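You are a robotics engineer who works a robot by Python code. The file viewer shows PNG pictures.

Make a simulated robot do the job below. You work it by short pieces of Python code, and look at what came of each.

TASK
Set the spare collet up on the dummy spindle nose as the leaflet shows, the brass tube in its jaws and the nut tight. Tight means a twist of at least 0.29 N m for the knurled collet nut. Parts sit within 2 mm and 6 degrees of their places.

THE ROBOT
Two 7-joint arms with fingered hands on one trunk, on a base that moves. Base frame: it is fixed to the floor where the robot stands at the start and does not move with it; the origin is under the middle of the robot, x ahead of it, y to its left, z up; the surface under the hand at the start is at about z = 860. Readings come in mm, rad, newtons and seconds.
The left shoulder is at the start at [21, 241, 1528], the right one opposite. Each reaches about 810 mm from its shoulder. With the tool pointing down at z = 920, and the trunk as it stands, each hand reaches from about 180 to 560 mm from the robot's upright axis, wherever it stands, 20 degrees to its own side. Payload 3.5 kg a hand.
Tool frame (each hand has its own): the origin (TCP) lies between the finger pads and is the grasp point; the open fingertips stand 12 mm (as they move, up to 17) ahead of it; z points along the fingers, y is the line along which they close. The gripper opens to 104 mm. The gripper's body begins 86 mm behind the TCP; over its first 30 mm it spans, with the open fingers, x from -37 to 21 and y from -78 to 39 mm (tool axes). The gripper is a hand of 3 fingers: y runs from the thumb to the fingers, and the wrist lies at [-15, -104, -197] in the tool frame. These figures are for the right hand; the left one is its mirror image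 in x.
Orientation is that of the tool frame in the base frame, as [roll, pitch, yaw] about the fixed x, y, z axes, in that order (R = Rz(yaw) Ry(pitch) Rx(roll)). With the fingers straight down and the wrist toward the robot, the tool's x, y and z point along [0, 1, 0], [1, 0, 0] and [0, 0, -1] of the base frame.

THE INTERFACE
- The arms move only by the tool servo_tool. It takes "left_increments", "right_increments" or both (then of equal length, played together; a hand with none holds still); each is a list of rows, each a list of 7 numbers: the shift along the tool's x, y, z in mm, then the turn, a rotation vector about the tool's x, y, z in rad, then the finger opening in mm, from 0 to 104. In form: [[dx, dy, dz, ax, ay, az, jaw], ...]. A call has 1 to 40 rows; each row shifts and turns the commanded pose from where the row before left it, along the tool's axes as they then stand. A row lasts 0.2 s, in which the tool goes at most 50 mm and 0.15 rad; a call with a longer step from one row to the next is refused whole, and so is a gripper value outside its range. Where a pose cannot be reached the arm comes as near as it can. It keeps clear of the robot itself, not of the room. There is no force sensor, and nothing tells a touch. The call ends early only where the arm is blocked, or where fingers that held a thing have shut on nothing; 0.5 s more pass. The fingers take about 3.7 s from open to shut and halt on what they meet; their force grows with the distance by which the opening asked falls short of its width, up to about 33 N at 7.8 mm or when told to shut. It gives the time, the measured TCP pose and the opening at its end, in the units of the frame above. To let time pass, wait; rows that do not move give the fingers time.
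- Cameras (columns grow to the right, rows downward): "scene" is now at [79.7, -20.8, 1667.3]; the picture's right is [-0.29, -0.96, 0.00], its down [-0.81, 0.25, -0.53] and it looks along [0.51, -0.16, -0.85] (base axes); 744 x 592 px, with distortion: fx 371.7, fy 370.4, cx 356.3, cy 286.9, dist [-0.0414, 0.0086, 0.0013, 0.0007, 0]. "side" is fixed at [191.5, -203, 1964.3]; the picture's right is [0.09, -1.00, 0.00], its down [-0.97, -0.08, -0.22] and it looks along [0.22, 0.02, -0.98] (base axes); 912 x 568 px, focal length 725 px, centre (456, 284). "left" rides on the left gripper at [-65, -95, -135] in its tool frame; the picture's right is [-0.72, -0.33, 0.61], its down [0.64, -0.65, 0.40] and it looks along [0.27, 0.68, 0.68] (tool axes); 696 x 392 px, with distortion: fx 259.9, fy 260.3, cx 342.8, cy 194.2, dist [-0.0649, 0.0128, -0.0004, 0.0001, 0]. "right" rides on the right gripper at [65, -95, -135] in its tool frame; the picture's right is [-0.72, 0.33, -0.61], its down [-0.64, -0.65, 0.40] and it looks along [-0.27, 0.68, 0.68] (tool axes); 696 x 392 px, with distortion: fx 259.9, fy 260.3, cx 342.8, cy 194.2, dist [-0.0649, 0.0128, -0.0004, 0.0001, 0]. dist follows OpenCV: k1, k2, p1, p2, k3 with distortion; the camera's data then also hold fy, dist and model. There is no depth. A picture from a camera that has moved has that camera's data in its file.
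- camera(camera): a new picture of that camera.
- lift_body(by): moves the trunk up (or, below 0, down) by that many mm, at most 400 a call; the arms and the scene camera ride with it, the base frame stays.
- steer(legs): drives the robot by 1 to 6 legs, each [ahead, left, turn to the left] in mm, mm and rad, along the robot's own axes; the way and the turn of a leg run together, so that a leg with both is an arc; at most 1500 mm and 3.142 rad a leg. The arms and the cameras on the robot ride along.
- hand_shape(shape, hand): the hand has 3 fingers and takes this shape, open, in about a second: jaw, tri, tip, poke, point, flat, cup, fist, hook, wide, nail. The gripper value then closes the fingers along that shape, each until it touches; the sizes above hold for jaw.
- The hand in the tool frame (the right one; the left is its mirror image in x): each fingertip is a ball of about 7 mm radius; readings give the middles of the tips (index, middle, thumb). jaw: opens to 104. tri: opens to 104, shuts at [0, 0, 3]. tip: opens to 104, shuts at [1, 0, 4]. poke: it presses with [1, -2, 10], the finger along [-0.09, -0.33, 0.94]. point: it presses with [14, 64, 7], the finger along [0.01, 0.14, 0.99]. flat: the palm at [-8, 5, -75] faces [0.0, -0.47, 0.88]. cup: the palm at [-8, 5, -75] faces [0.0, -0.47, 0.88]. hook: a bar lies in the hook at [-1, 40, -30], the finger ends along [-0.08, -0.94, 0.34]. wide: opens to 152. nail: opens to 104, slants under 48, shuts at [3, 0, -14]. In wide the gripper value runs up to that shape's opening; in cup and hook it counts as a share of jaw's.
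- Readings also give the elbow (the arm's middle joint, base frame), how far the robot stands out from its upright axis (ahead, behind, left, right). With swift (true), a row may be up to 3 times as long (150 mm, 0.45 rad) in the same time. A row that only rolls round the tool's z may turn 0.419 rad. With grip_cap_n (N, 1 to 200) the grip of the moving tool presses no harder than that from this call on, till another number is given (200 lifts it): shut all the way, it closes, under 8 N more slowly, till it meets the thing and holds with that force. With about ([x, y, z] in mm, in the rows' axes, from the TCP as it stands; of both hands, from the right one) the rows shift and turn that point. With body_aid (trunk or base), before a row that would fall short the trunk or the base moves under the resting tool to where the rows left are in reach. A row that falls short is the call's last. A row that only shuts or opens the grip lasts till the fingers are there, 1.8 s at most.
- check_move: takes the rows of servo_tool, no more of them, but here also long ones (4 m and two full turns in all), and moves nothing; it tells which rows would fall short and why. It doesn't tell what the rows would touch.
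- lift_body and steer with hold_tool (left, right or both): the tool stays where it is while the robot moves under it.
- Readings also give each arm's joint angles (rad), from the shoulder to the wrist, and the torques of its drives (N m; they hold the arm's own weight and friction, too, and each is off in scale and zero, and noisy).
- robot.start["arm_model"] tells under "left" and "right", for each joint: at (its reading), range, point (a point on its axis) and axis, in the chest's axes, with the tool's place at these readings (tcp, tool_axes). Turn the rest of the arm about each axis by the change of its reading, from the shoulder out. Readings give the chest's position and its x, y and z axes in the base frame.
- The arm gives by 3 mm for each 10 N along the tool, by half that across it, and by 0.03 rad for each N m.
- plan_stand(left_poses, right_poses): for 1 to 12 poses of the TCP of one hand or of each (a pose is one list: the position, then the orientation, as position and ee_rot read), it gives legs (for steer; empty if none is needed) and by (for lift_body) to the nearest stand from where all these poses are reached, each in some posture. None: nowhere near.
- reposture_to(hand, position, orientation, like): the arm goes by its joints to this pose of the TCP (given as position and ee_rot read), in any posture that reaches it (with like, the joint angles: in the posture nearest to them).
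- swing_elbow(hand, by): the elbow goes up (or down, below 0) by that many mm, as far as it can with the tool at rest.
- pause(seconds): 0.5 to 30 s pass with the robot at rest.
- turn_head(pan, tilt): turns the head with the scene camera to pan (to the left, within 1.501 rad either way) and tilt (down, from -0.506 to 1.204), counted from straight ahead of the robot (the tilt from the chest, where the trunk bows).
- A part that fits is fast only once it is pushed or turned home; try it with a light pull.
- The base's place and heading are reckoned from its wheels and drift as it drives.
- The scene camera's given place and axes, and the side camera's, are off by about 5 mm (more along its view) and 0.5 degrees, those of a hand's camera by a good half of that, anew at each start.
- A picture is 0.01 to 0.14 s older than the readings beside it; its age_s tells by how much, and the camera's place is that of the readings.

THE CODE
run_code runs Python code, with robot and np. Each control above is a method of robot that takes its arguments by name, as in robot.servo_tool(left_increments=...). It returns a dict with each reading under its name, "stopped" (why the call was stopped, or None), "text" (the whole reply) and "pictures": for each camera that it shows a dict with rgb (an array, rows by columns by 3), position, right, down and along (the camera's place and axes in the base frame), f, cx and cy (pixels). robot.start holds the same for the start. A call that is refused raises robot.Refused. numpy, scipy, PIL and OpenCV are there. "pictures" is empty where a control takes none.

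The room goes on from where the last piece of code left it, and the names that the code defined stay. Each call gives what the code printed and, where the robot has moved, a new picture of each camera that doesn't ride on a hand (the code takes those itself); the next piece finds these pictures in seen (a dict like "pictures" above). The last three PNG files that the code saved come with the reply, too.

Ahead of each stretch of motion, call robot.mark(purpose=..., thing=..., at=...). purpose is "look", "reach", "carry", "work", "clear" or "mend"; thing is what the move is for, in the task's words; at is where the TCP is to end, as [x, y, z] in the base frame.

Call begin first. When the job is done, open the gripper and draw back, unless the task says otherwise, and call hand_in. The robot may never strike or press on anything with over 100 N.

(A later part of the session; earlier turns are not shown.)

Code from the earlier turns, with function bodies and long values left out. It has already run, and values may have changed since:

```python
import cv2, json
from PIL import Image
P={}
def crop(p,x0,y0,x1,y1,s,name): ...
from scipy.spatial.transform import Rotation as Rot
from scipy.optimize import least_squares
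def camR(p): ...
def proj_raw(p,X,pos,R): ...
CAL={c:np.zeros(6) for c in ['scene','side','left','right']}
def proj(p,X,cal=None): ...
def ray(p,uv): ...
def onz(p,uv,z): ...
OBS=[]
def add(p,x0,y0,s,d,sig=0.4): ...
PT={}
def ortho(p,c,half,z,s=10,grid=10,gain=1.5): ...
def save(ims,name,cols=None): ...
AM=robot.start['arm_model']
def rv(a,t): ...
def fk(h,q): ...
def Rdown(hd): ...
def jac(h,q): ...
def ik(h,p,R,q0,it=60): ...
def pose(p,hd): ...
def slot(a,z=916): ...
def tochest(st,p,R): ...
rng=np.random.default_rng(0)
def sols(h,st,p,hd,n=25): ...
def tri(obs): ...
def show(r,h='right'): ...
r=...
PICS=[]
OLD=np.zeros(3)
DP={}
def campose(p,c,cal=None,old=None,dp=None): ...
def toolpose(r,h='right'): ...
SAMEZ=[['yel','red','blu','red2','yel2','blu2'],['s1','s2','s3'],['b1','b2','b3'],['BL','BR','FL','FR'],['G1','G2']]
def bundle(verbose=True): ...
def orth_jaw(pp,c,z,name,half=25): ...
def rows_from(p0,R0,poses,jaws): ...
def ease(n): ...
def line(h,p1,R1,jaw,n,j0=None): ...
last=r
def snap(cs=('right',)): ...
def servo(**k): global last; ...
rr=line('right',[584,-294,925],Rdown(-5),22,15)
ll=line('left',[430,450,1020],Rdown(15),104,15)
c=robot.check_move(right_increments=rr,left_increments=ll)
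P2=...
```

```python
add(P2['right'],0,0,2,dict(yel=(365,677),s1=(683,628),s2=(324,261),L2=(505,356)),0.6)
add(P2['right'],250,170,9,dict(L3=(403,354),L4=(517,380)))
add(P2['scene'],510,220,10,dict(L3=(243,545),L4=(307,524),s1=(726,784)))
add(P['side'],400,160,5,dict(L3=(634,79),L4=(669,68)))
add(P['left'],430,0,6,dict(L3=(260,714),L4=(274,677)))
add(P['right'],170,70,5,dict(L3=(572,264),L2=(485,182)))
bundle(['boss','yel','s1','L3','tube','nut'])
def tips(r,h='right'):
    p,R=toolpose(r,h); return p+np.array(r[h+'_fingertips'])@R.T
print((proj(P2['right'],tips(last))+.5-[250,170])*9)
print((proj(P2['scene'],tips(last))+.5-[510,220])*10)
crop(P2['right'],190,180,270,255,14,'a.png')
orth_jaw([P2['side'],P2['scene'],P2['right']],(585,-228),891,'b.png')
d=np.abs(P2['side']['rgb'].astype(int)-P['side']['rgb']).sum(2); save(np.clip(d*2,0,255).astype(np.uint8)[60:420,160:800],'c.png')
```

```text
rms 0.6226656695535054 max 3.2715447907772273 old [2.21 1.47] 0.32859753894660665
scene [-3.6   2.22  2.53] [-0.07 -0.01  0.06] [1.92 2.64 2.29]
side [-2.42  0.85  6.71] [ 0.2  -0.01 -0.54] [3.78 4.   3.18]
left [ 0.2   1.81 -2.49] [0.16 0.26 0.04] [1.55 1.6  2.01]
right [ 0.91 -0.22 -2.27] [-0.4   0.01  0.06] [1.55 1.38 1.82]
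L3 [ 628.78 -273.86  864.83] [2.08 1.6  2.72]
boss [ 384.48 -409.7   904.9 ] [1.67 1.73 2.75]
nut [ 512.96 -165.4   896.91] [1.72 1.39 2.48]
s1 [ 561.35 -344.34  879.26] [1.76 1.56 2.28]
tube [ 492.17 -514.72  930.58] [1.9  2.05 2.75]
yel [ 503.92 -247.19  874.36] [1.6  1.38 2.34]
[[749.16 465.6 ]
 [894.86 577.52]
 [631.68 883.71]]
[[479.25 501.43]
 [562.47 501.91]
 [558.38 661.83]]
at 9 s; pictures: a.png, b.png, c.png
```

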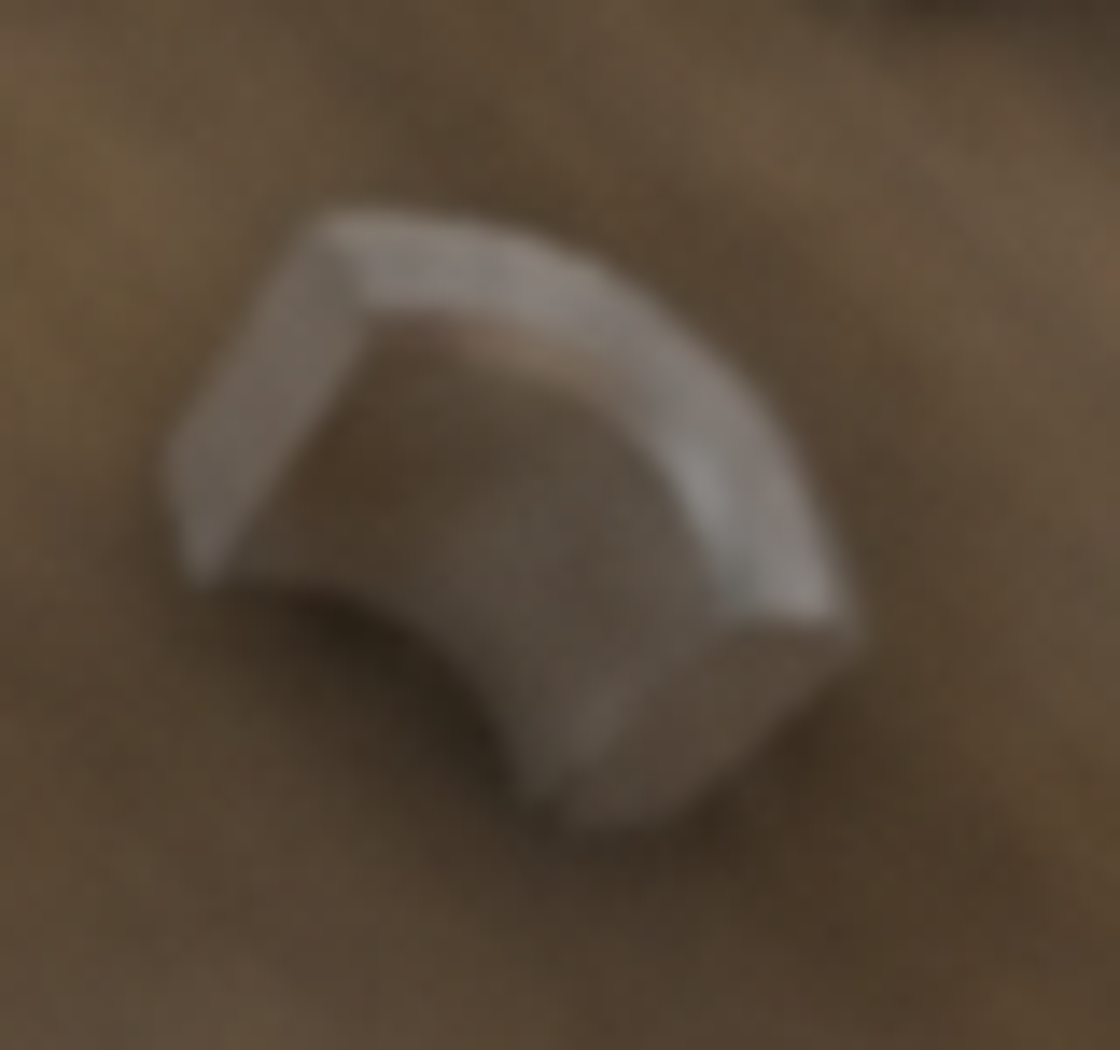

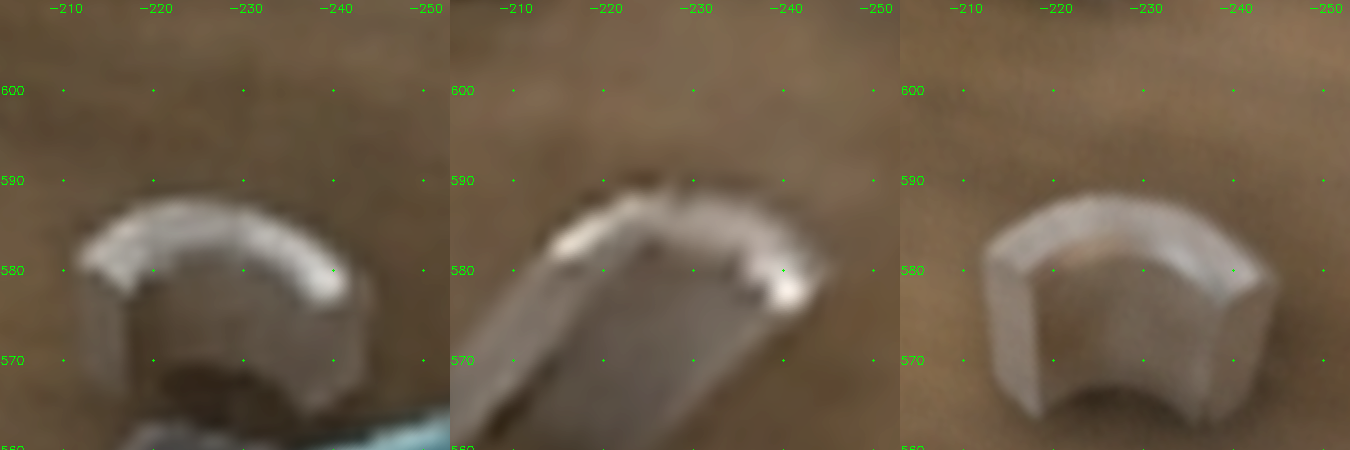

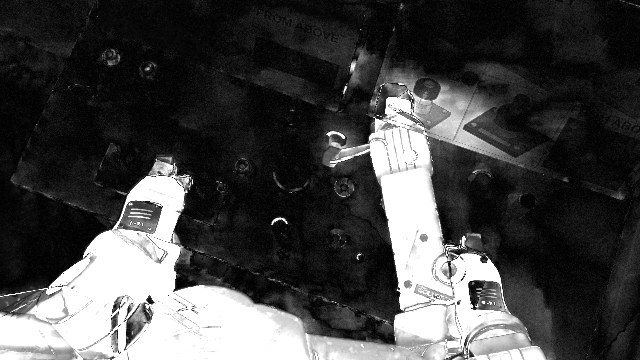

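```python
FIX={}
def addtips(p,x0,y0,s,d,sig=0.7):
    t=tips(p['read'])
    for k,XY in d.items():
        n='tip%d_%s'%(k,p['read']['time_s']); FIX[n]=t[k]; PT[n]=t[k].copy(); add(p,x0,y0,s,{n:XY},sig)
addtips(P2['right'],250,170,9,{0:(775,475),1:(925,590)})
addtips(P2['scene'],510,220,10,{0:(492,488),1:(583,488),2:(565,655)})
import inspect
def bundle(verbose=True):
    names=sorted({o[1] for o in OBS}); cams=list(CAL)
    pics={}
    for p,n,uv,s in OBS: pics.setdefault(p['id'],[p,[],[],[]]); e=pics[p['id']]; e[1].append(names.index(n)); e[2].append(uv); e[3].append(s)
    ids=list(pics)
    for n in names:
        if n not in PT:
            o=[o for o in OBS if o[1]==n][0]; PT[n]=onz(o[0],o[2],880)
    x0=np.concatenate([CAL[c] for c in cams]+[OLD]+[PT[n] for n in names]+[DP.get(i,np.zeros(6)) for i in ids])
    sg={'scene':[4,4,6,.008,.008,.008],'side':[5,5,6,.008,.008,.01],'left':[2,2,3,.005,.005,.005],'right':[2,2,3,.005,.005,.005]}
    o2=27+3*len(names)
    def f(x):
        X=x[27:o2].reshape(-1,3); r=[]
        for k,i in enumerate(ids):
            p,js,uv,s=pics[i]; ci=cams.index(p['name'])
            r.append(((proj_raw(p,X[js],*campose(p,p['name'],x[6*ci:6*ci+6],x[24:27],x[o2+6*k:o2+6*k+6]))-np.array(uv))/np.array(s)[:,None]).ravel())
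        r+=[x[6*i:6*i+6]/sg[c] for i,c in enumerate(cams)]+[x[24:27]/[3,3,.006],(x[o2:].reshape(-1,6)/[.4,.4,.4,.0015,.0015,.0015]).ravel()]
        for g in SAMEZ:
            z=X[[names.index(n) for n in g],2]; r.append((z-z.mean())/.2)
        for n in FIX: r.append((X[names.index(n)]-FIX[n])/.6)
        return np.concatenate(r)
    s=least_squares(f,x0,x_scale='jac',loss='soft_l1',f_scale=2)
    for i,c in enumerate(cams): CAL[c]=s.x[6*i:6*i+6]
    OLD[:]=s.x[24:27]
    for k,i in enumerate(ids): DP[i]=s.x[o2+6*k:o2+6*k+6]
    cov=np.sqrt(np.diag(np.linalg.inv(s.jac.T@s.jac)))
    for j,n in enumerate(names): PT[n]=s.x[27+3*j:30+3*j]
    lab=[(i,names[j]) for i in ids for j in pics[i][1]]; e=np.abs(s.fun[:2*len(OBS)]).reshape(-1,2).max(1)
    print('rms',np.sqrt(np.mean(s.fun[:2*len(OBS)]**2)),'worst',[(lab[k],round(e[k],1)) for k in np.argsort(-e)[:4]],'old',OLD[:2],np.degrees(OLD[2]))
    for i,c in enumerate(cams): print(c,CAL[c][:3],np.degrees(CAL[c][3:]),cov[6*i:6*i+3])
    for j,n in enumerate(names):
        if verbose is True or (verbose and n in verbose): print(n,PT[n],cov[27+3*j:30+3*j])
SAMEZ.append(['L1','L2','L3'])
bundle(['boss','yel','s1','L3','tube','nut'])
def jawpt(j,r,a,z):
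    t=np.radians(j[2]+a); return np.array([j[0]+r*np.cos(t),j[1]+r*np.sin(t),z])
cs={('i',1,0):(203,590),('o',1,0):(158,465),('o',1,1):(312,222),('i',1,1):(372,310),('i',-1,0):(553,828),('o',-1,0):(668,825),('o',-1,1):(868,635),('i',-1,1):(742,620)}
def f(x):
    ri,ro,ha,z0,z1=x[3:]
    X=[jawpt(x,ri if k[0]=='i' else ro,k[1]*ha,z1 if k[2] else z0) for k in cs]
    return np.r_[((proj(P2['right'],X)+.5-[190,180])*14-list(cs.values())).ravel()/8,(z0-(PT['yel'][2]-10))/1]
s=least_squares(f,[568,-227,-4,12.7,19.5,52,860,890]); print(s.x,s.fun)
save([ortho(p,(583,-227),22,z,s=9,gain=1.3) for z in (862,892) for p in [P2['side'],P2['scene'],P2['right']]],'b.png',3)
```

```text
rms 0.6260568934834275 worst [((2, 'red2'), np.float64(3.2)), ((-2, 'red2'), np.float64(2.2)), ((-2, 's3'), np.float64(1.7)), ((-3, 'L3'), np.float64(1.6))] old [1.89 0.86] 0.3207692264042796
scene [-4.26  3.48  3.06] [-0.05 -0.1   0.03] [1.86 2.71 2.3 ]
side [-1.79  0.77  7.47] [ 0.19 -0.1  -0.58] [3.75 4.   3.19]
left [ 0.05  2.6  -1.28] [0.04 0.16 0.05] [1.45 1.49 1.7 ]
right [-0.68 -0.49 -1.11] [-0.33 -0.07  0.05] [0.89 0.85 1.65]
L3 [ 628.67 -272.09  863.85] [1.54 1.03 2.08]
boss [ 384.96 -408.7   902.78] [1.19 1.52 2.41]
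nut [ 513.2  -163.94  895.17] [1.33 0.85 2.08]
s1 [ 561.89 -342.97  877.21] [1.21 1.11 1.81]
tube [ 492.91 -513.64  928.38] [1.38 1.85 2.33]
yel [ 504.38 -245.83  872.32] [1.11 0.89 1.9 ]
[ 568.16 -226.35   -4.37   12.74   18.75   58.58  862.32  895.78] [-0.2  -2.27  0.07  0.53  0.58 -0.81 -0.75  2.7  -1.01 -1.19 -1.35  0.62  1.07  0.18  1.31 -0.03  0.  ]
at 9 s; pictures: b.png
```

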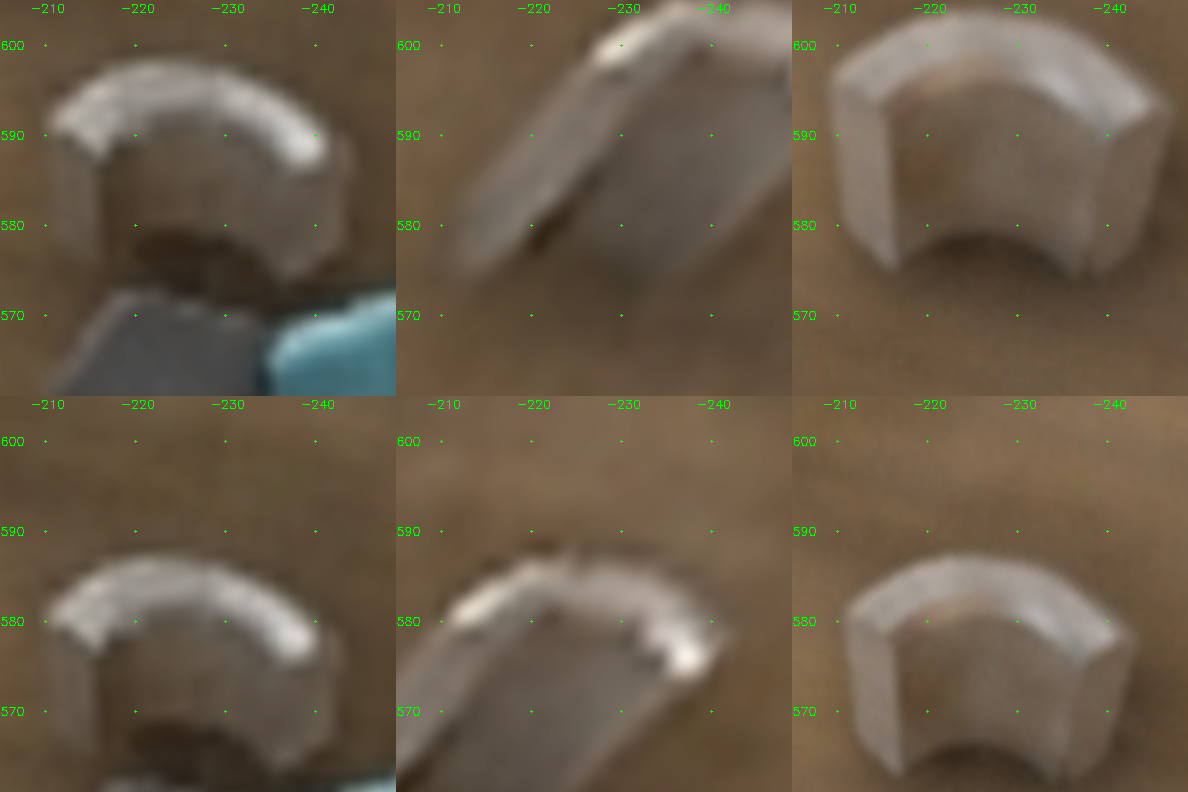

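```python
def bez(ctrl,R1,jaw,n,rot=(0,1),j0=None,h='right',start=None):
    p0,R0=start or toolpose(last,h); C=np.array([p0]+[np.array(c,float) for c in ctrl])
    t=np.linspace(0,1,400)[:,None]; from math import comb
    m=len(C)-1; B=sum(comb(m,k)*t**k*(1-t)**(m-k)*C[k] for k in range(m+1))
    L=np.r_[0,np.cumsum(np.linalg.norm(np.diff(B,axis=0),axis=1))]; s=ease(n)
    w=Rot.from_matrix(R0.T@R1).as_rotvec(); poses=[]
    for u in s:
        a=np.clip((u-rot[0])/(rot[1]-rot[0]),0,1)
        poses.append((np.array([np.interp(u*L[-1],L,B[:,i]) for i in range(3)]),R0@Rot.from_rotvec(w*a).as_matrix()))
    return rows_from(p0,R0,poses,[jaw]*n if j0 is None else np.linspace(j0,jaw,n+1)[1:])
def grasp_of(j,z):
    R=Rdown(j[2]); return np.r_[j[0],j[1],z]+R@[0.6,15.5,0]
JA=(568.3,-226.3,-4.5)
g=grasp_of(JA,891); print(g)
rr=bez([g+[0,-10,30],g+[0,0,32],g+[0,0,22],g],Rdown(JA[2]),22,8,rot=(0,.6))
robot.mark(purpose='reach',thing='collet jaw',at=g.tolist())
servo(right_increments=rr)
P3=snap(['right','scene','side'])
def draw(p,x0,y0,x1,y1,s,curves=(),gain=1.4):
    im=np.array(Image.fromarray(p['rgb'][y0:y1,x0:x1]).resize(((x1-x0)*s,(y1-y0)*s),Image.BICUBIC))
    im=np.ascontiguousarray(np.clip(im*float(gain),0,255).astype(np.uint8))
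    for X,col in curves:
        uv=(proj(p,X)+.5-[x0,y0])*s
        for u in uv: cv2.circle(im,(int(round(u[0])),int(round(u[1]))),1,col,-1)
    return im
RI,RO,HA,JH=12.85,19.0,56,32
def jawwire(j,z0):
    A=np.linspace(-HA,HA,15); X=[jawpt(j,r,a,z) for r,z in((RI,z0),(RO,z0),(RI,z0+JH),(RO,z0+JH)) for a in A]
    X+=[jawpt(j,r,a,z) for r in (RI,RO) for a in (-HA,HA) for z in np.linspace(z0,z0+JH,14)]
    return np.array(X)
G=(0,255,0); RED=(255,0,0)
save([draw(P3['right'],260,190,390,310,6,c) for c in ([],[(jawwire(JA,862),G),(tips(last),RED)])],'a.png')
save([draw(P3['scene'],495,255,565,320,11,c) for c in ([],[(jawwire(JA,862),G),(tips(last),RED)])],'b.png')
```

```text
[ 583.8  -226.92  891.  ]
t 10.8 stopped None
right [584.6, -227.5, 891.9] hd -4.7 z [-0.002, -0.006, -1.0] gap 22.4 tips [[5.8, 17.9, 3.8], [-10.6, 18.8, 3.9], [0.3, -19.1, 2.8]]
 q [-0.271, 0.606, 0.117, 1.836, 0.316, -0.965, 0.499] tau [2.72, 7.27, 4.29, 4.69, -0.15, 0.56, -0.06] elbow [210.9, -303.3, 1120.5]
at 11 s; pictures: scene, side, a.png, b.png
```

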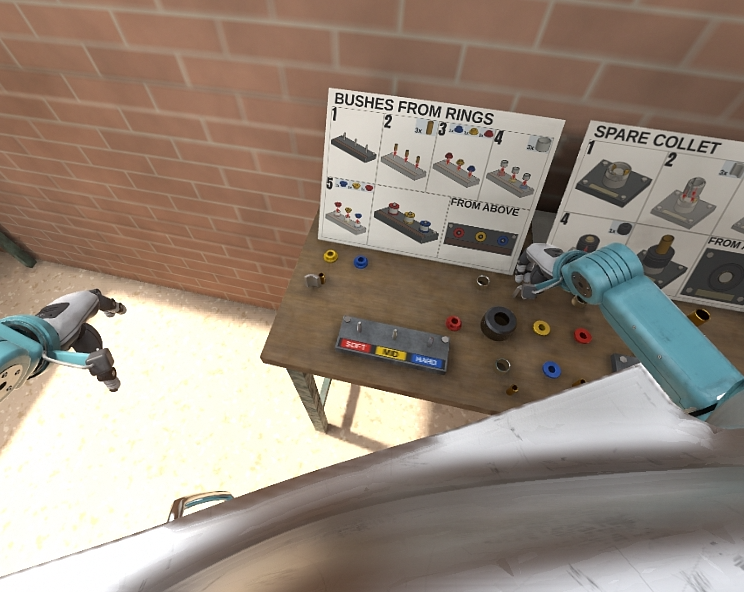

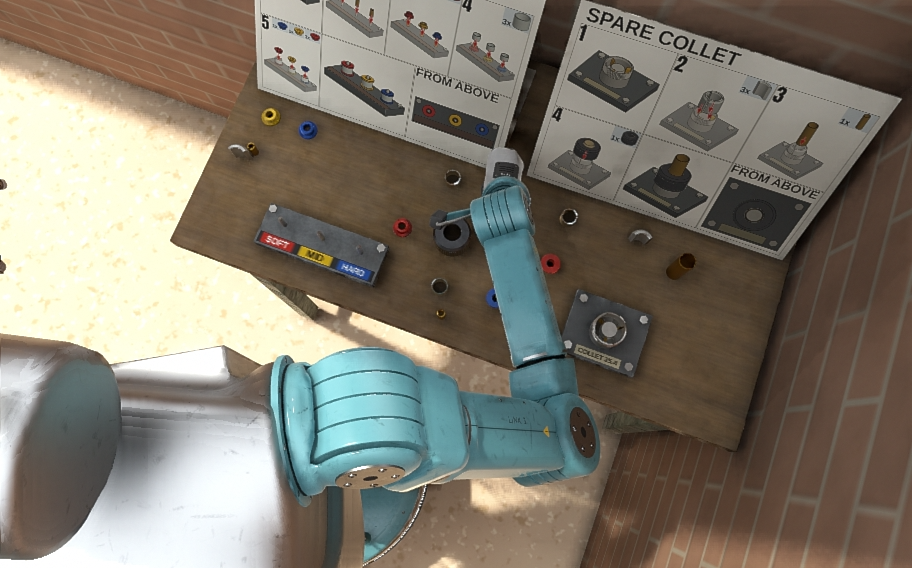

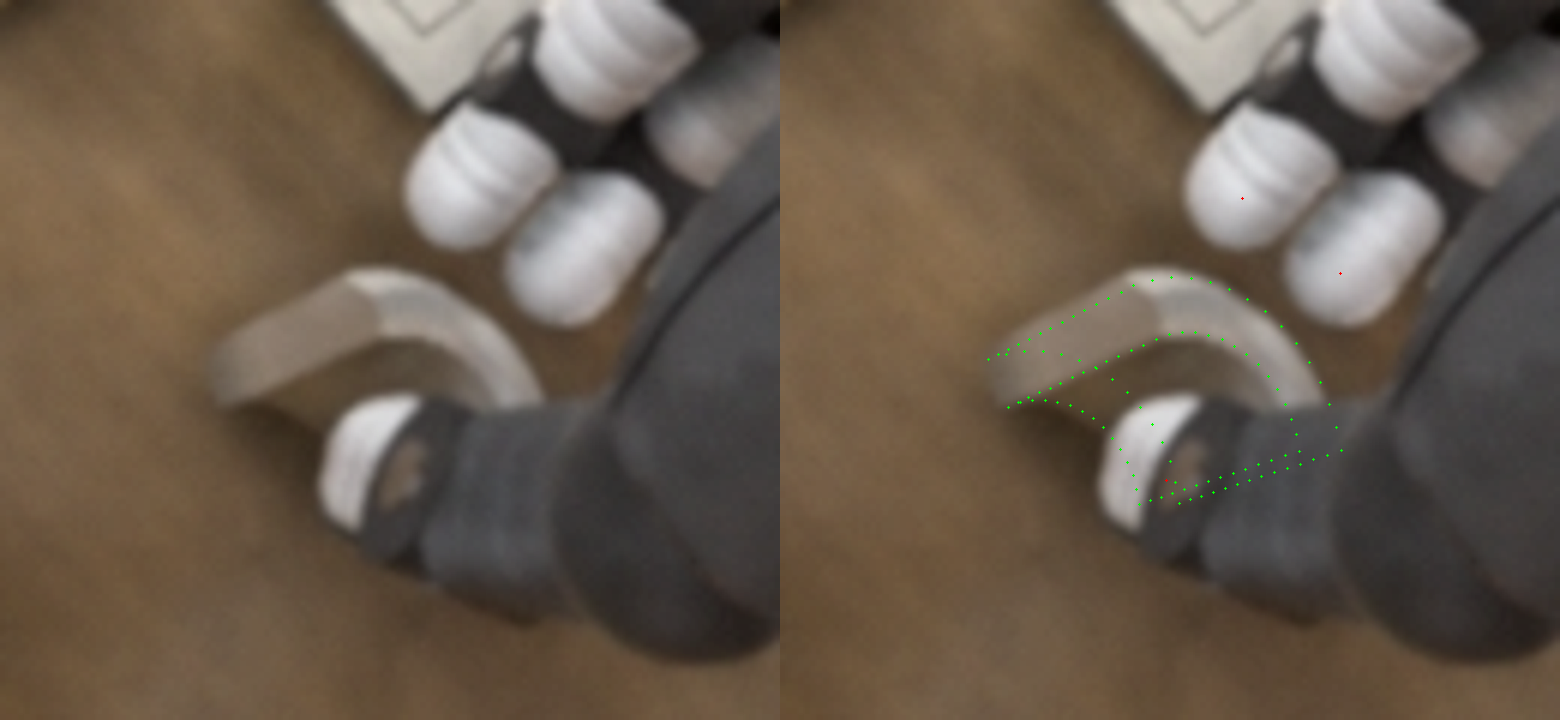

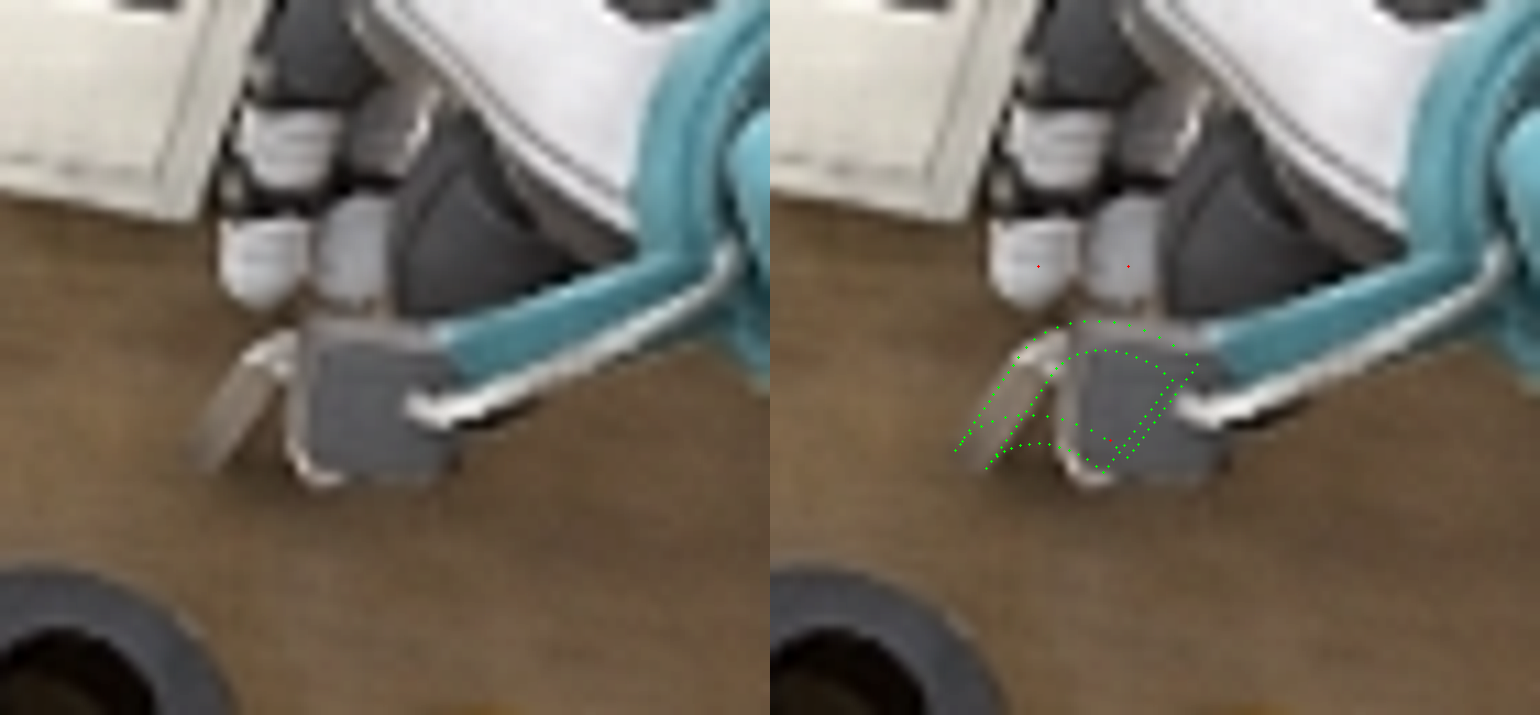

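```python
servo(right_increments=[[0.5,-0.5,1.0,0,0,0,14],[0,0,0,0,0,0,0],[0,0,0,0,0,0,0]],grip_cap_n=10)
P4=snap(['right','scene','side'])
save([draw(P4['right'],260,190,390,310,6,c) for c in ([],[(jawwire(JA,862),G),(tips(last),RED)])],'a.png')
save([ortho(P3['side'],(385,-409),35,z,s=11,gain=1.2) for z in (903,888)],'b.png')
crop(P3['side'],550,280,660,390,10,'c.png')
```

```text
t 12.4 stopped None
right [583.0, -225.8, 889.5] hd -4.8 z [-0.002, -0.006, -1.0] gap 3.1 tips [[5.9, 8.5, 3.8], [-11.0, 5.3, 4.0], [0.3, -8.6, 1.8]]
 q [-0.272, 0.602, 0.115, 1.836, 0.311, -0.963, 0.501] tau [3.3, 6.91, 4.26, 4.69, -0.21, 0.57, -0.03] elbow [208.6, -299.4, 1114.9]
at 12 s; pictures: scene, side, a.png, b.png, c.png
```

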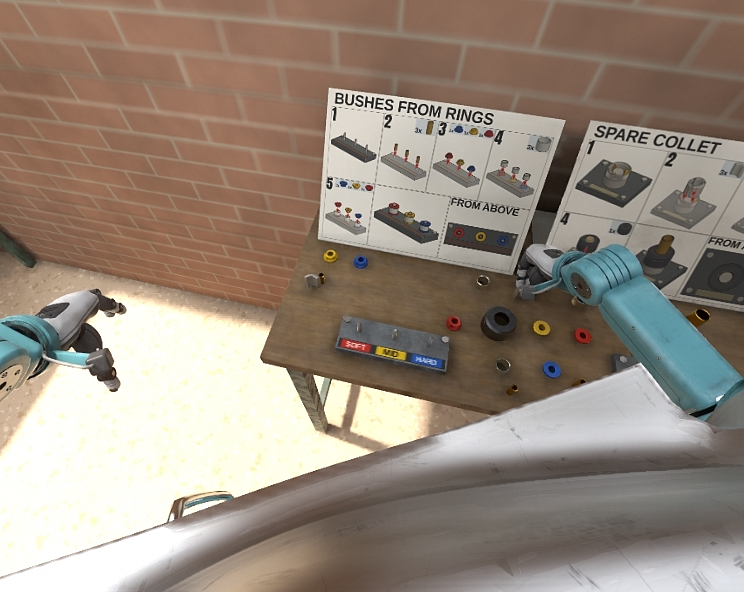

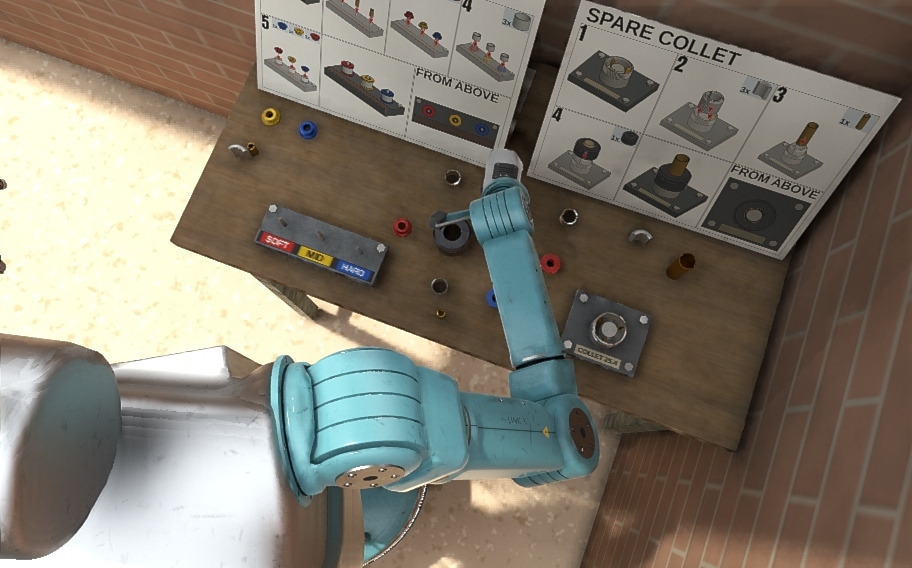

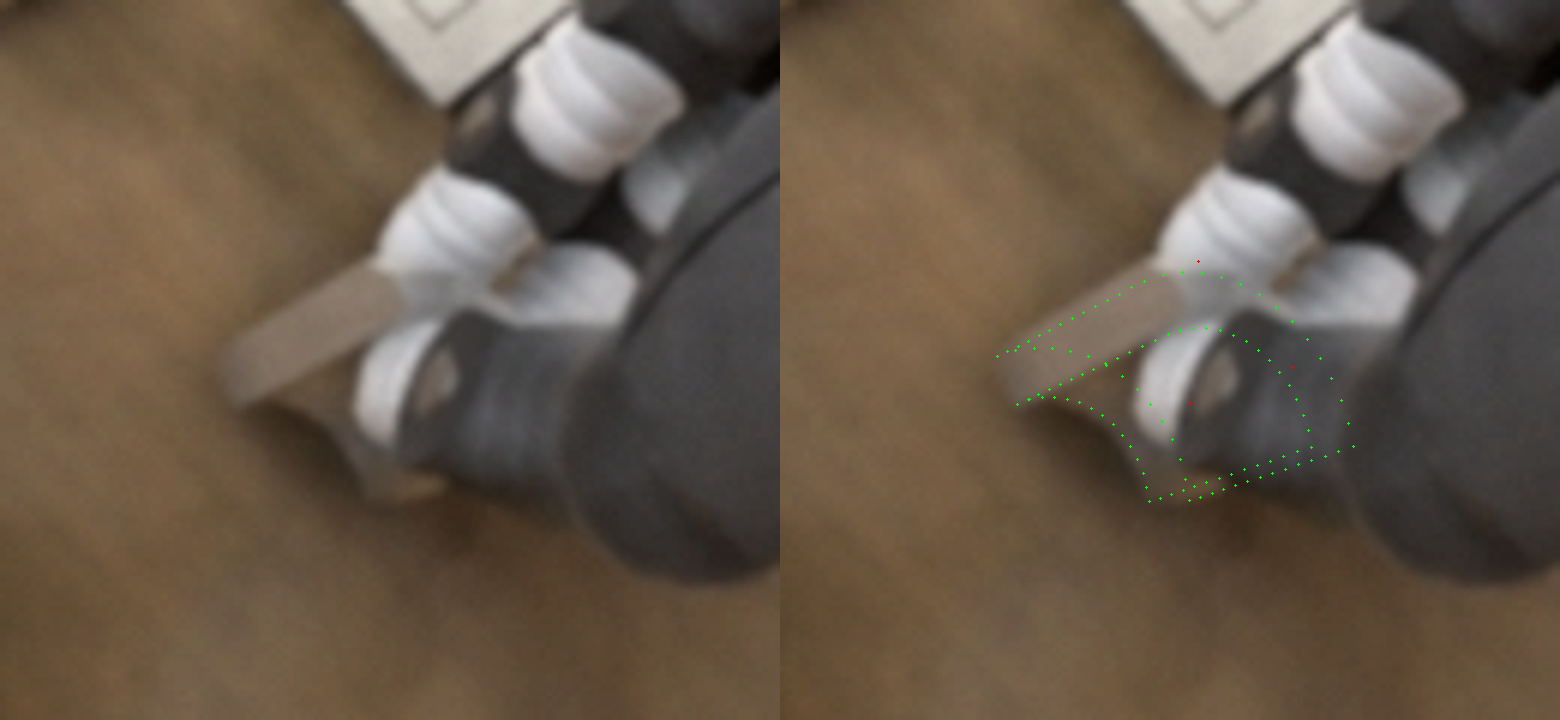

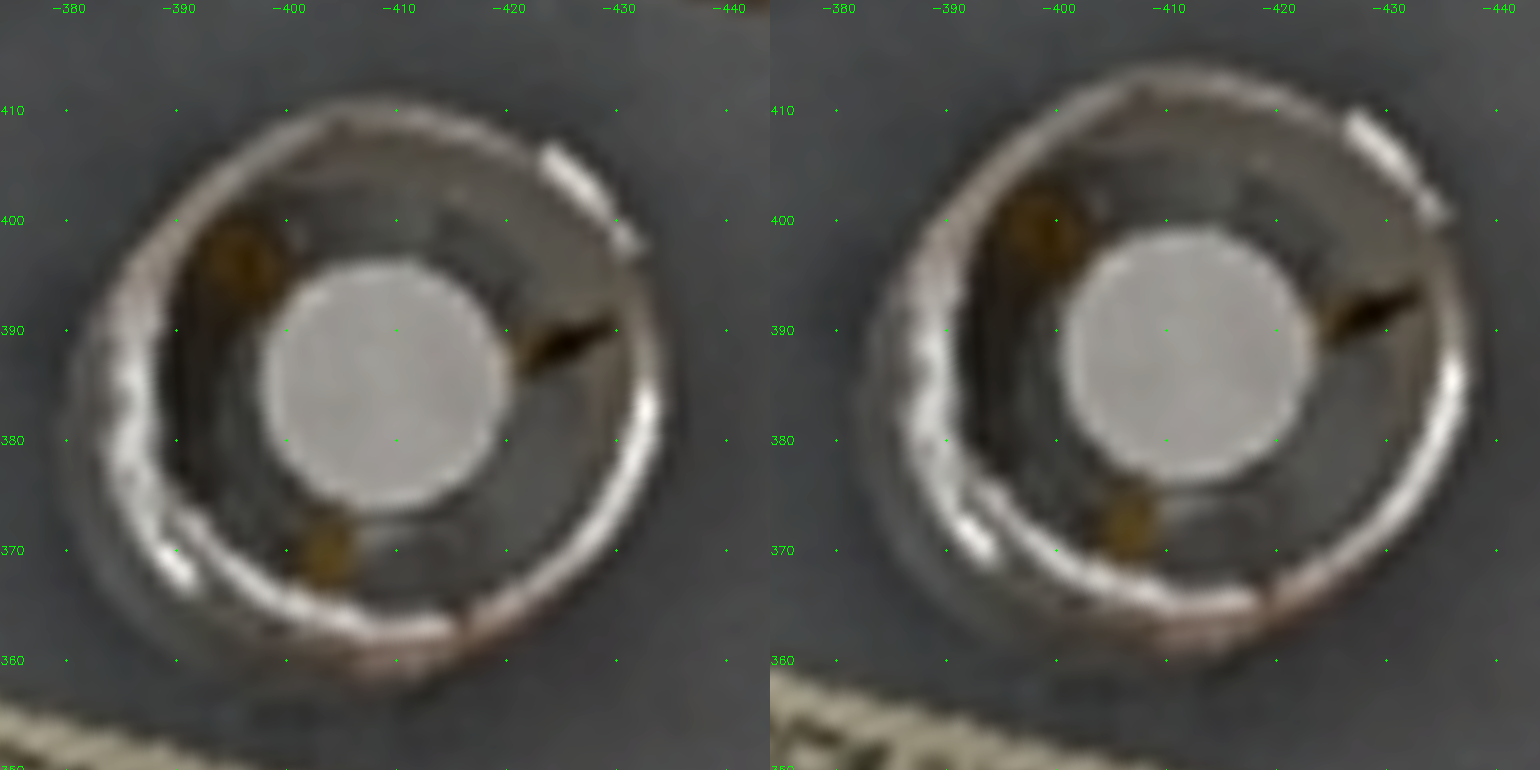

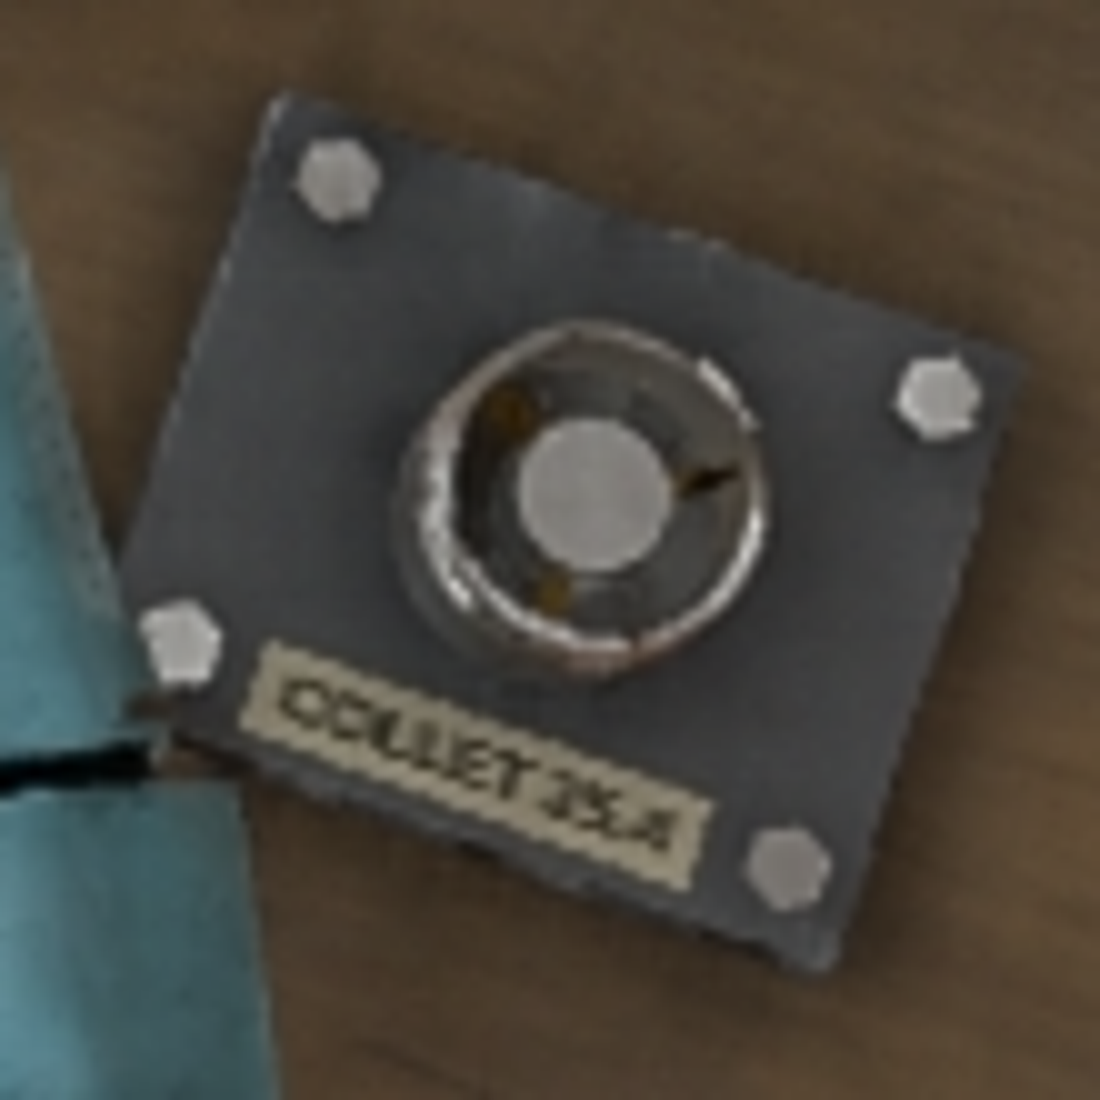

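```python
add(P3['side'],550,280,10,dict(BL=(340,180),BR=(940,398),FL=(182,642),FR=(789,868),boss=(596,495)),0.25)
for p in PICS:
    if p['name']=='right':
        t,R=toolpose(p['read']); print(p['id'],R.T@(p['position']-t),np.degrees(Rot.from_matrix(camR(P['right']).T@toolpose(robot.start)[1]@R.T@camR(p)).as_rotvec()))
bundle(['boss','BL','BR','FL','FR'])
def plate():
    u=(PT['BL']+PT['BR']-PT['FL']-PT['FR'])/2; v=(PT['BL']-PT['BR']+PT['FL']-PT['FR'])/2
    print('plate',sum(PT[k] for k in['BL','BR','FL','FR'])/4,np.linalg.norm(u),np.linalg.norm(v),np.degrees(np.arctan2(u[1],u[0])),np.degrees(np.arctan2(v[1],v[0]))-90)
plate()
N=PT['boss'][:2].copy()
def chest(): return np.array(last['chest position']),np.array(last['chest axes']).T
def sols2(p,R,n=30,h='right'):
    c,Rc=chest(); rg=np.array(AM[h]['range']); out=[]
    for i in range(n):
        q,e,pts=ik(h,Rc.T@(np.array(p)-c),Rc.T@R,rng.uniform(rg[:,0],rg[:,1])*.9,50)
        if e<2e-3: out.append((q,Rc@pts[3]+c,np.minimum(q-rg[:,0],rg[:,1]-q).min()))
    return out
for q,el,m in sorted(sols2(slot(225.3,930),Rdown(225.3),90),key=lambda s:(s[0][5]>0,s[1][2])): print(q,el.round(),round(m,2))
g=toolpose(last)[0]; e=slot(225.3,948)
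rr=bez([g+[0,0,70],g+[0,0,90],e+[0,0,50],e],Rdown(-134.7),0,30,rot=(.1,1))
print(np.abs(np.array(rr)).max(0)); print(robot.check_move(right_increments=rr+[[0,0,28,0,0,0,0]])['text'])
```

```text
3 [  65.99  -95.62 -135.82] [-0.07 -0.04 -0.01]
4 [  65.17  -95.11 -136.53] [-0.14 -0.01 -0.11]
7 [  65.95  -95.26 -135.85] [-0.04 -0.06 -0.08]
10 [  64.36  -94.   -136.64] [ 0.06 -0.09  0.02]
rms 0.6157287956351539 worst [((2, 'red2'), np.float64(3.2)), ((-2, 'red2'), np.float64(2.2)), ((-2, 's3'), np.float64(1.7)), ((-3, 'L3'), np.float64(1.6))] old [1.99 0.83] 0.3200989965655912
scene [-4.27  3.36  3.08] [-0.07 -0.1   0.02] [1.86 2.69 2.29]
side [-2.13  0.83  7.36] [ 0.2  -0.1  -0.61] [3.67 3.88 3.11]
left [-0.01  2.56 -1.27] [0.03 0.17 0.06] [1.45 1.49 1.69]
right [-0.65 -0.47 -1.06] [-0.33 -0.08  0.05] [0.89 0.84 1.64]
BL [ 434.43 -372.51  877.83] [1.11 1.2  2.17]
BR [ 409.76 -464.64  877.83] [1.16 1.48 2.18]
FL [ 361.38 -352.96  877.83] [1.04 1.19 2.18]
FR [ 336.3  -445.18  877.83] [1.14 1.47 2.18]
boss [ 385.07 -408.78  902.72] [1.1  1.35 2.22]
plate [ 385.47 -408.82  877.83] 75.80864607278872 95.47486963593654 -14.909588273563191 -15.0994583431182
[ 0.03  0.04  1.    1.88 -0.65 -1.87  1.41] [ 233. -155. 1063.] 0.14
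[ 0.12 -0.01  1.08  1.88 -0.75 -1.8   1.32] [ 252. -135. 1063.] 0.2
[ 0.15 -0.03  1.1   1.88 -0.78 -1.78  1.3 ] [ 259. -129. 1064.] 0.23
[ 0.24 -0.07  1.19  1.88 -0.86 -1.7   1.22] [ 280. -111. 1069.] 0.31
[ 0.26 -0.08  1.21  1.88 -0.88 -1.68  1.2 ] [ 286. -107. 1071.] 0.32
[ 0.27 -0.08  1.22  1.88 -0.89 -1.67  1.2 ] [ 288. -105. 1071.] 0.32
[ 0.55 -0.14  1.48  1.88 -1.08 -1.42  1.03] [ 351.  -70. 1101.] 0.26
[ 0.56 -0.14  1.5   1.88 -1.09 -1.4   1.02] [ 354.  -69. 1103.] 0.26
[ 0.67 -0.15  1.6   1.88 -1.16 -1.3   0.97] [ 378.  -62. 1119.] 0.26
[ 0.73 -0.14  1.66  1.88 -1.2  -1.24  0.95] [ 392.  -59. 1130.] 0.26
[ 0.77 -0.14  1.69  1.88 -1.21 -1.2   0.93] [ 399.  -58. 1136.] 0.26
[ 0.79 -0.14  1.71  1.88 -1.22 -1.19  0.93] [ 403.  -58. 1139.] 0.26
[ 1.06 -0.06  1.97  1.88 -1.38 -0.89  0.83] [ 456.  -65. 1196.] 0.34
[ 1.15 -0.02  2.05  1.88 -1.43 -0.79  0.81] [ 470.  -73. 1218.] 0.38
[-0.72  0.92  0.38  1.88  0.66 -1.87  2.63] [ 177. -387. 1218.] 0.14
[-0.94  1.21  0.33  1.88  0.92 -1.63  2.87] [ 221. -416. 1286.] 0.13
[-0.95  1.22  0.33  1.88  0.93 -1.62  2.88] [ 223. -417. 1288.] 0.12
[ 1.63  0.39  2.48  1.88 -2.34 -0.13  1.28] [ 507. -178. 1347.] 0.08
[ 0.07  0.01  1.04  1.88  2.44  1.84 -1.78] [ 242. -144. 1063.] 0.17
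[ 0.03  0.04  0.99  1.88  2.49  1.87 -1.73] [ 232. -156. 1063.] 0.13
[ 0.27 -0.08  1.22  1.88  2.25  1.67 -1.95] [ 288. -105. 1071.] 0.32
[ 0.39 -0.12  1.33  1.88  2.16  1.56 -2.02] [ 315.  -87. 1082.] 0.28
[ 0.43 -0.13  1.37  1.88  2.13  1.53 -2.05] [ 324.  -82. 1086.] 0.28
[ 0.73 -0.14  1.66  1.88  1.95  1.24 -2.19] [ 391.  -59. 1129.] 0.26
[-0.65  0.81  0.42  1.88 -2.6   1.94 -0.61] [ 167. -371. 1194.] 0.07
[-0.66  0.82  0.42  1.88 -2.59  1.93 -0.61] [ 167. -372. 1194.] 0.07
[ 1.22  0.02  2.11  1.88  1.66  0.71 -2.35] [ 480.  -81. 1235.] 0.42
[-0.96  1.23  0.33  1.88 -2.2   1.61 -0.26] [ 224. -417. 1290.] 0.19
[ 1.47  0.21  2.34  1.88  1.42  0.37 -2.32] [ 506. -129. 1303.] 0.22
[-1.06  1.31  0.35  1.88 -2.14  1.53 -0.2 ] [ 241. -420. 1309.] 0.09
[ 1.64  1.68 -2.49  1.88 -2.03  1.38 -0.11] [ 274. -419. 1340.] 0.07
[ 1.48  1.66 -2.35  1.88 -2.02  1.36 -0.1 ] [ 280. -418. 1344.] 0.22
[ 1.47  1.66 -2.34  1.88 -2.02  1.35 -0.1 ] [ 280. -418. 1344.] 0.22
[ 1.1   1.64 -2.    1.88 -1.99  1.32 -0.09] [ 288. -416. 1350.] 0.56
[ 0.75  1.63 -1.68  1.88 -1.98  1.3  -0.08] [ 293. -415. 1354.] 0.64
[ 1.67  0.43  2.51  1.88  0.39  0.1  -1.49] [ 505. -189. 1355.] 0.05
[ 1.69  0.46  2.54  1.88 -0.1   0.1  -1.02] [ 503. -199. 1362.] 0.03
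[ 1.69  0.46  2.54  1.88 -0.1   0.1  -1.02] [ 503. -199. 1362.] 0.03
[-0.08  1.65 -0.89  1.88 -1.94  1.24 -0.05] [ 307. -411. 1363.] 0.64
[ 2.94  1.48  2.36  1.88 -1.94  1.22 -0.04] [ 310. -410. 1366.] 0.03
[ 2.93  1.48  2.36  1.88 -1.94  1.22 -0.04] [ 310. -409. 1366.] 0.04
[-0.32  1.67 -0.68  1.88 -1.93  1.2  -0.04] [ 314. -408. 1368.] 0.64
[-0.44  1.69 -0.58  1.88 -1.91  1.18 -0.03] [ 319. -406. 1371.] 0.64
[-0.54  1.71 -0.5   1.88 -1.9   1.16 -0.02] [ 324. -404. 1374.] 0.62
[-0.62  1.74 -0.45  1.88 -1.88  1.13 -0.01] [ 331. -401. 1378.] 0.53
[-0.67  1.76 -0.41  1.88 -1.87  1.1   0.  ] [ 336. -398. 1381.] 0.48
[-0.88  1.9  -0.33  1.88 -1.79  0.95  0.05] [ 369. -379. 1395.] 0.27
[-0.97  1.99 -0.33  1.88 -1.74  0.85  0.08] [ 391. -363. 1402.] 0.18
[-0.97  2.   -0.33  1.88 -1.73  0.84  0.08] [ 392. -362. 1402.] 0.18
[-1.01  2.04 -0.33  1.88 -1.71  0.8   0.09] [ 401. -355. 1404.] 0.15
[15.81 10.64  9.6   0.    0.    0.12  0.  ]
every row is in reach
right fingertips at the last pose, as now bent (base frame): [[372.0, -431.0, 916.0], [362.0, -417.0, 916.0], [380.0, -414.0, 918.0]]
at 12 s; pictures: scene, side
```

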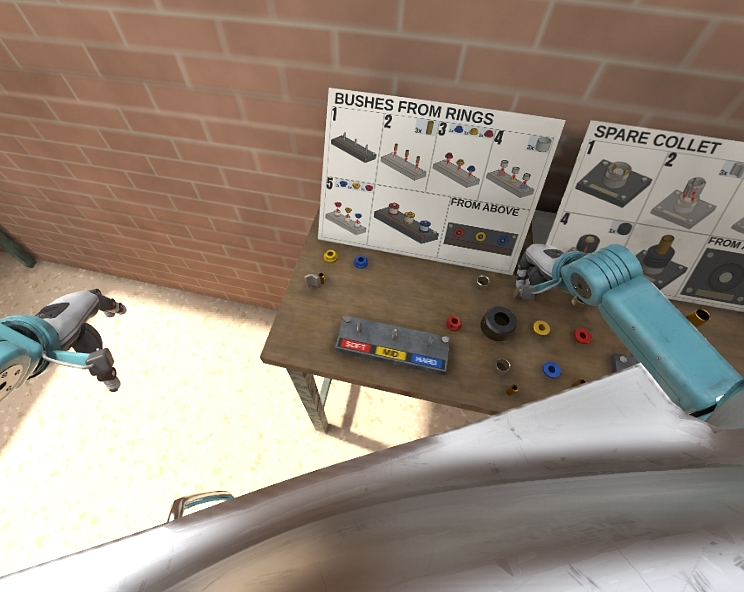

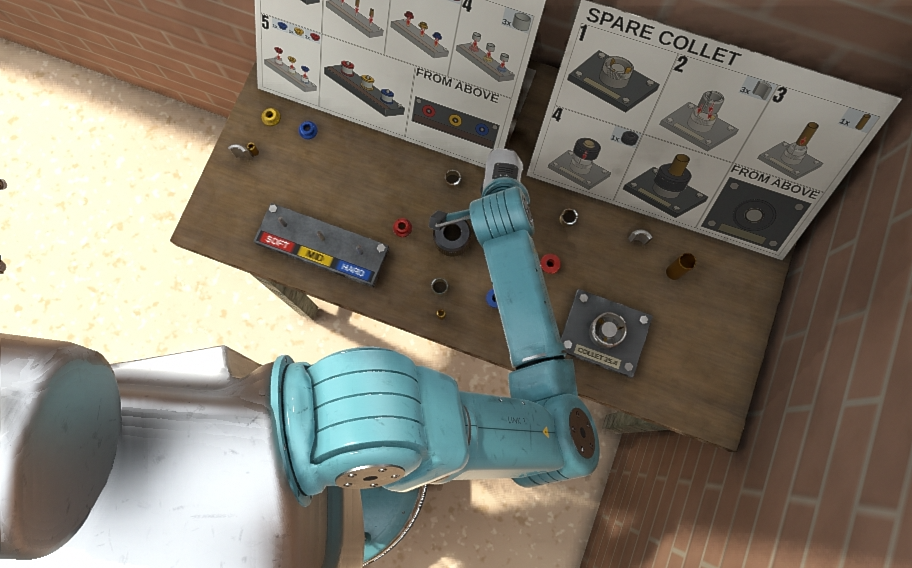

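```python
g=np.array([583.8,-226.7,890.6]); R0=Rdown(-4.7)@rv([0,1,0],0)
R0=toolpose(last)[1]
e=grasp_of((N[0],N[1],225),944)
rr=bez([g+[0,0,70],g+[0,0,90],e+[0,0,50],e],Rdown(-135),0,26,rot=(.08,1),start=(g,R0))
print(np.linalg.norm(np.array(rr)[:,3:6],axis=1).max())
robot.mark(purpose='carry',thing='collet jaw',at=grasp_of((N[0],N[1],225),918).tolist())
servo(right_increments=rr)
P5=snap(['right','scene','side'])
crop(P5['right'],0,0,696,392,2,'a.png')
def circ(c,r,z,n=40): 
    a=np.linspace(0,2*np.pi,n,endpoint=False); return np.c_[c[0]+r*np.cos(a),c[1]+r*np.sin(a),np.full(n,z)]
save([draw(P5['right'],230,190,360,330,6,c) for c in ([],[(circ(N,11.6,903),G),(circ(N,24,906),G),(tips(last),RED)])],'b.png')
crop(P5['side'],550,280,660,390,9,'c.png')
```

```text
0.1327038349671969
t 18.0 stopped None
right [374.4, -419.7, 942.7] hd -134.9 z [0.006, -0.004, -1.0] gap 2.0 tips [[6.0, 6.8, 4.2], [-12.6, 6.1, 4.5], [0.3, -8.6, 1.8]]
 q [-0.096, 0.141, 0.885, 1.918, -0.492, -2.002, 1.539] tau [0.93, 6.55, 1.37, 5.46, -0.62, 0.14, -0.04] elbow [206.8, -191.6, 1067.6]
at 18 s; pictures: scene, side, a.png, b.png, c.png
```

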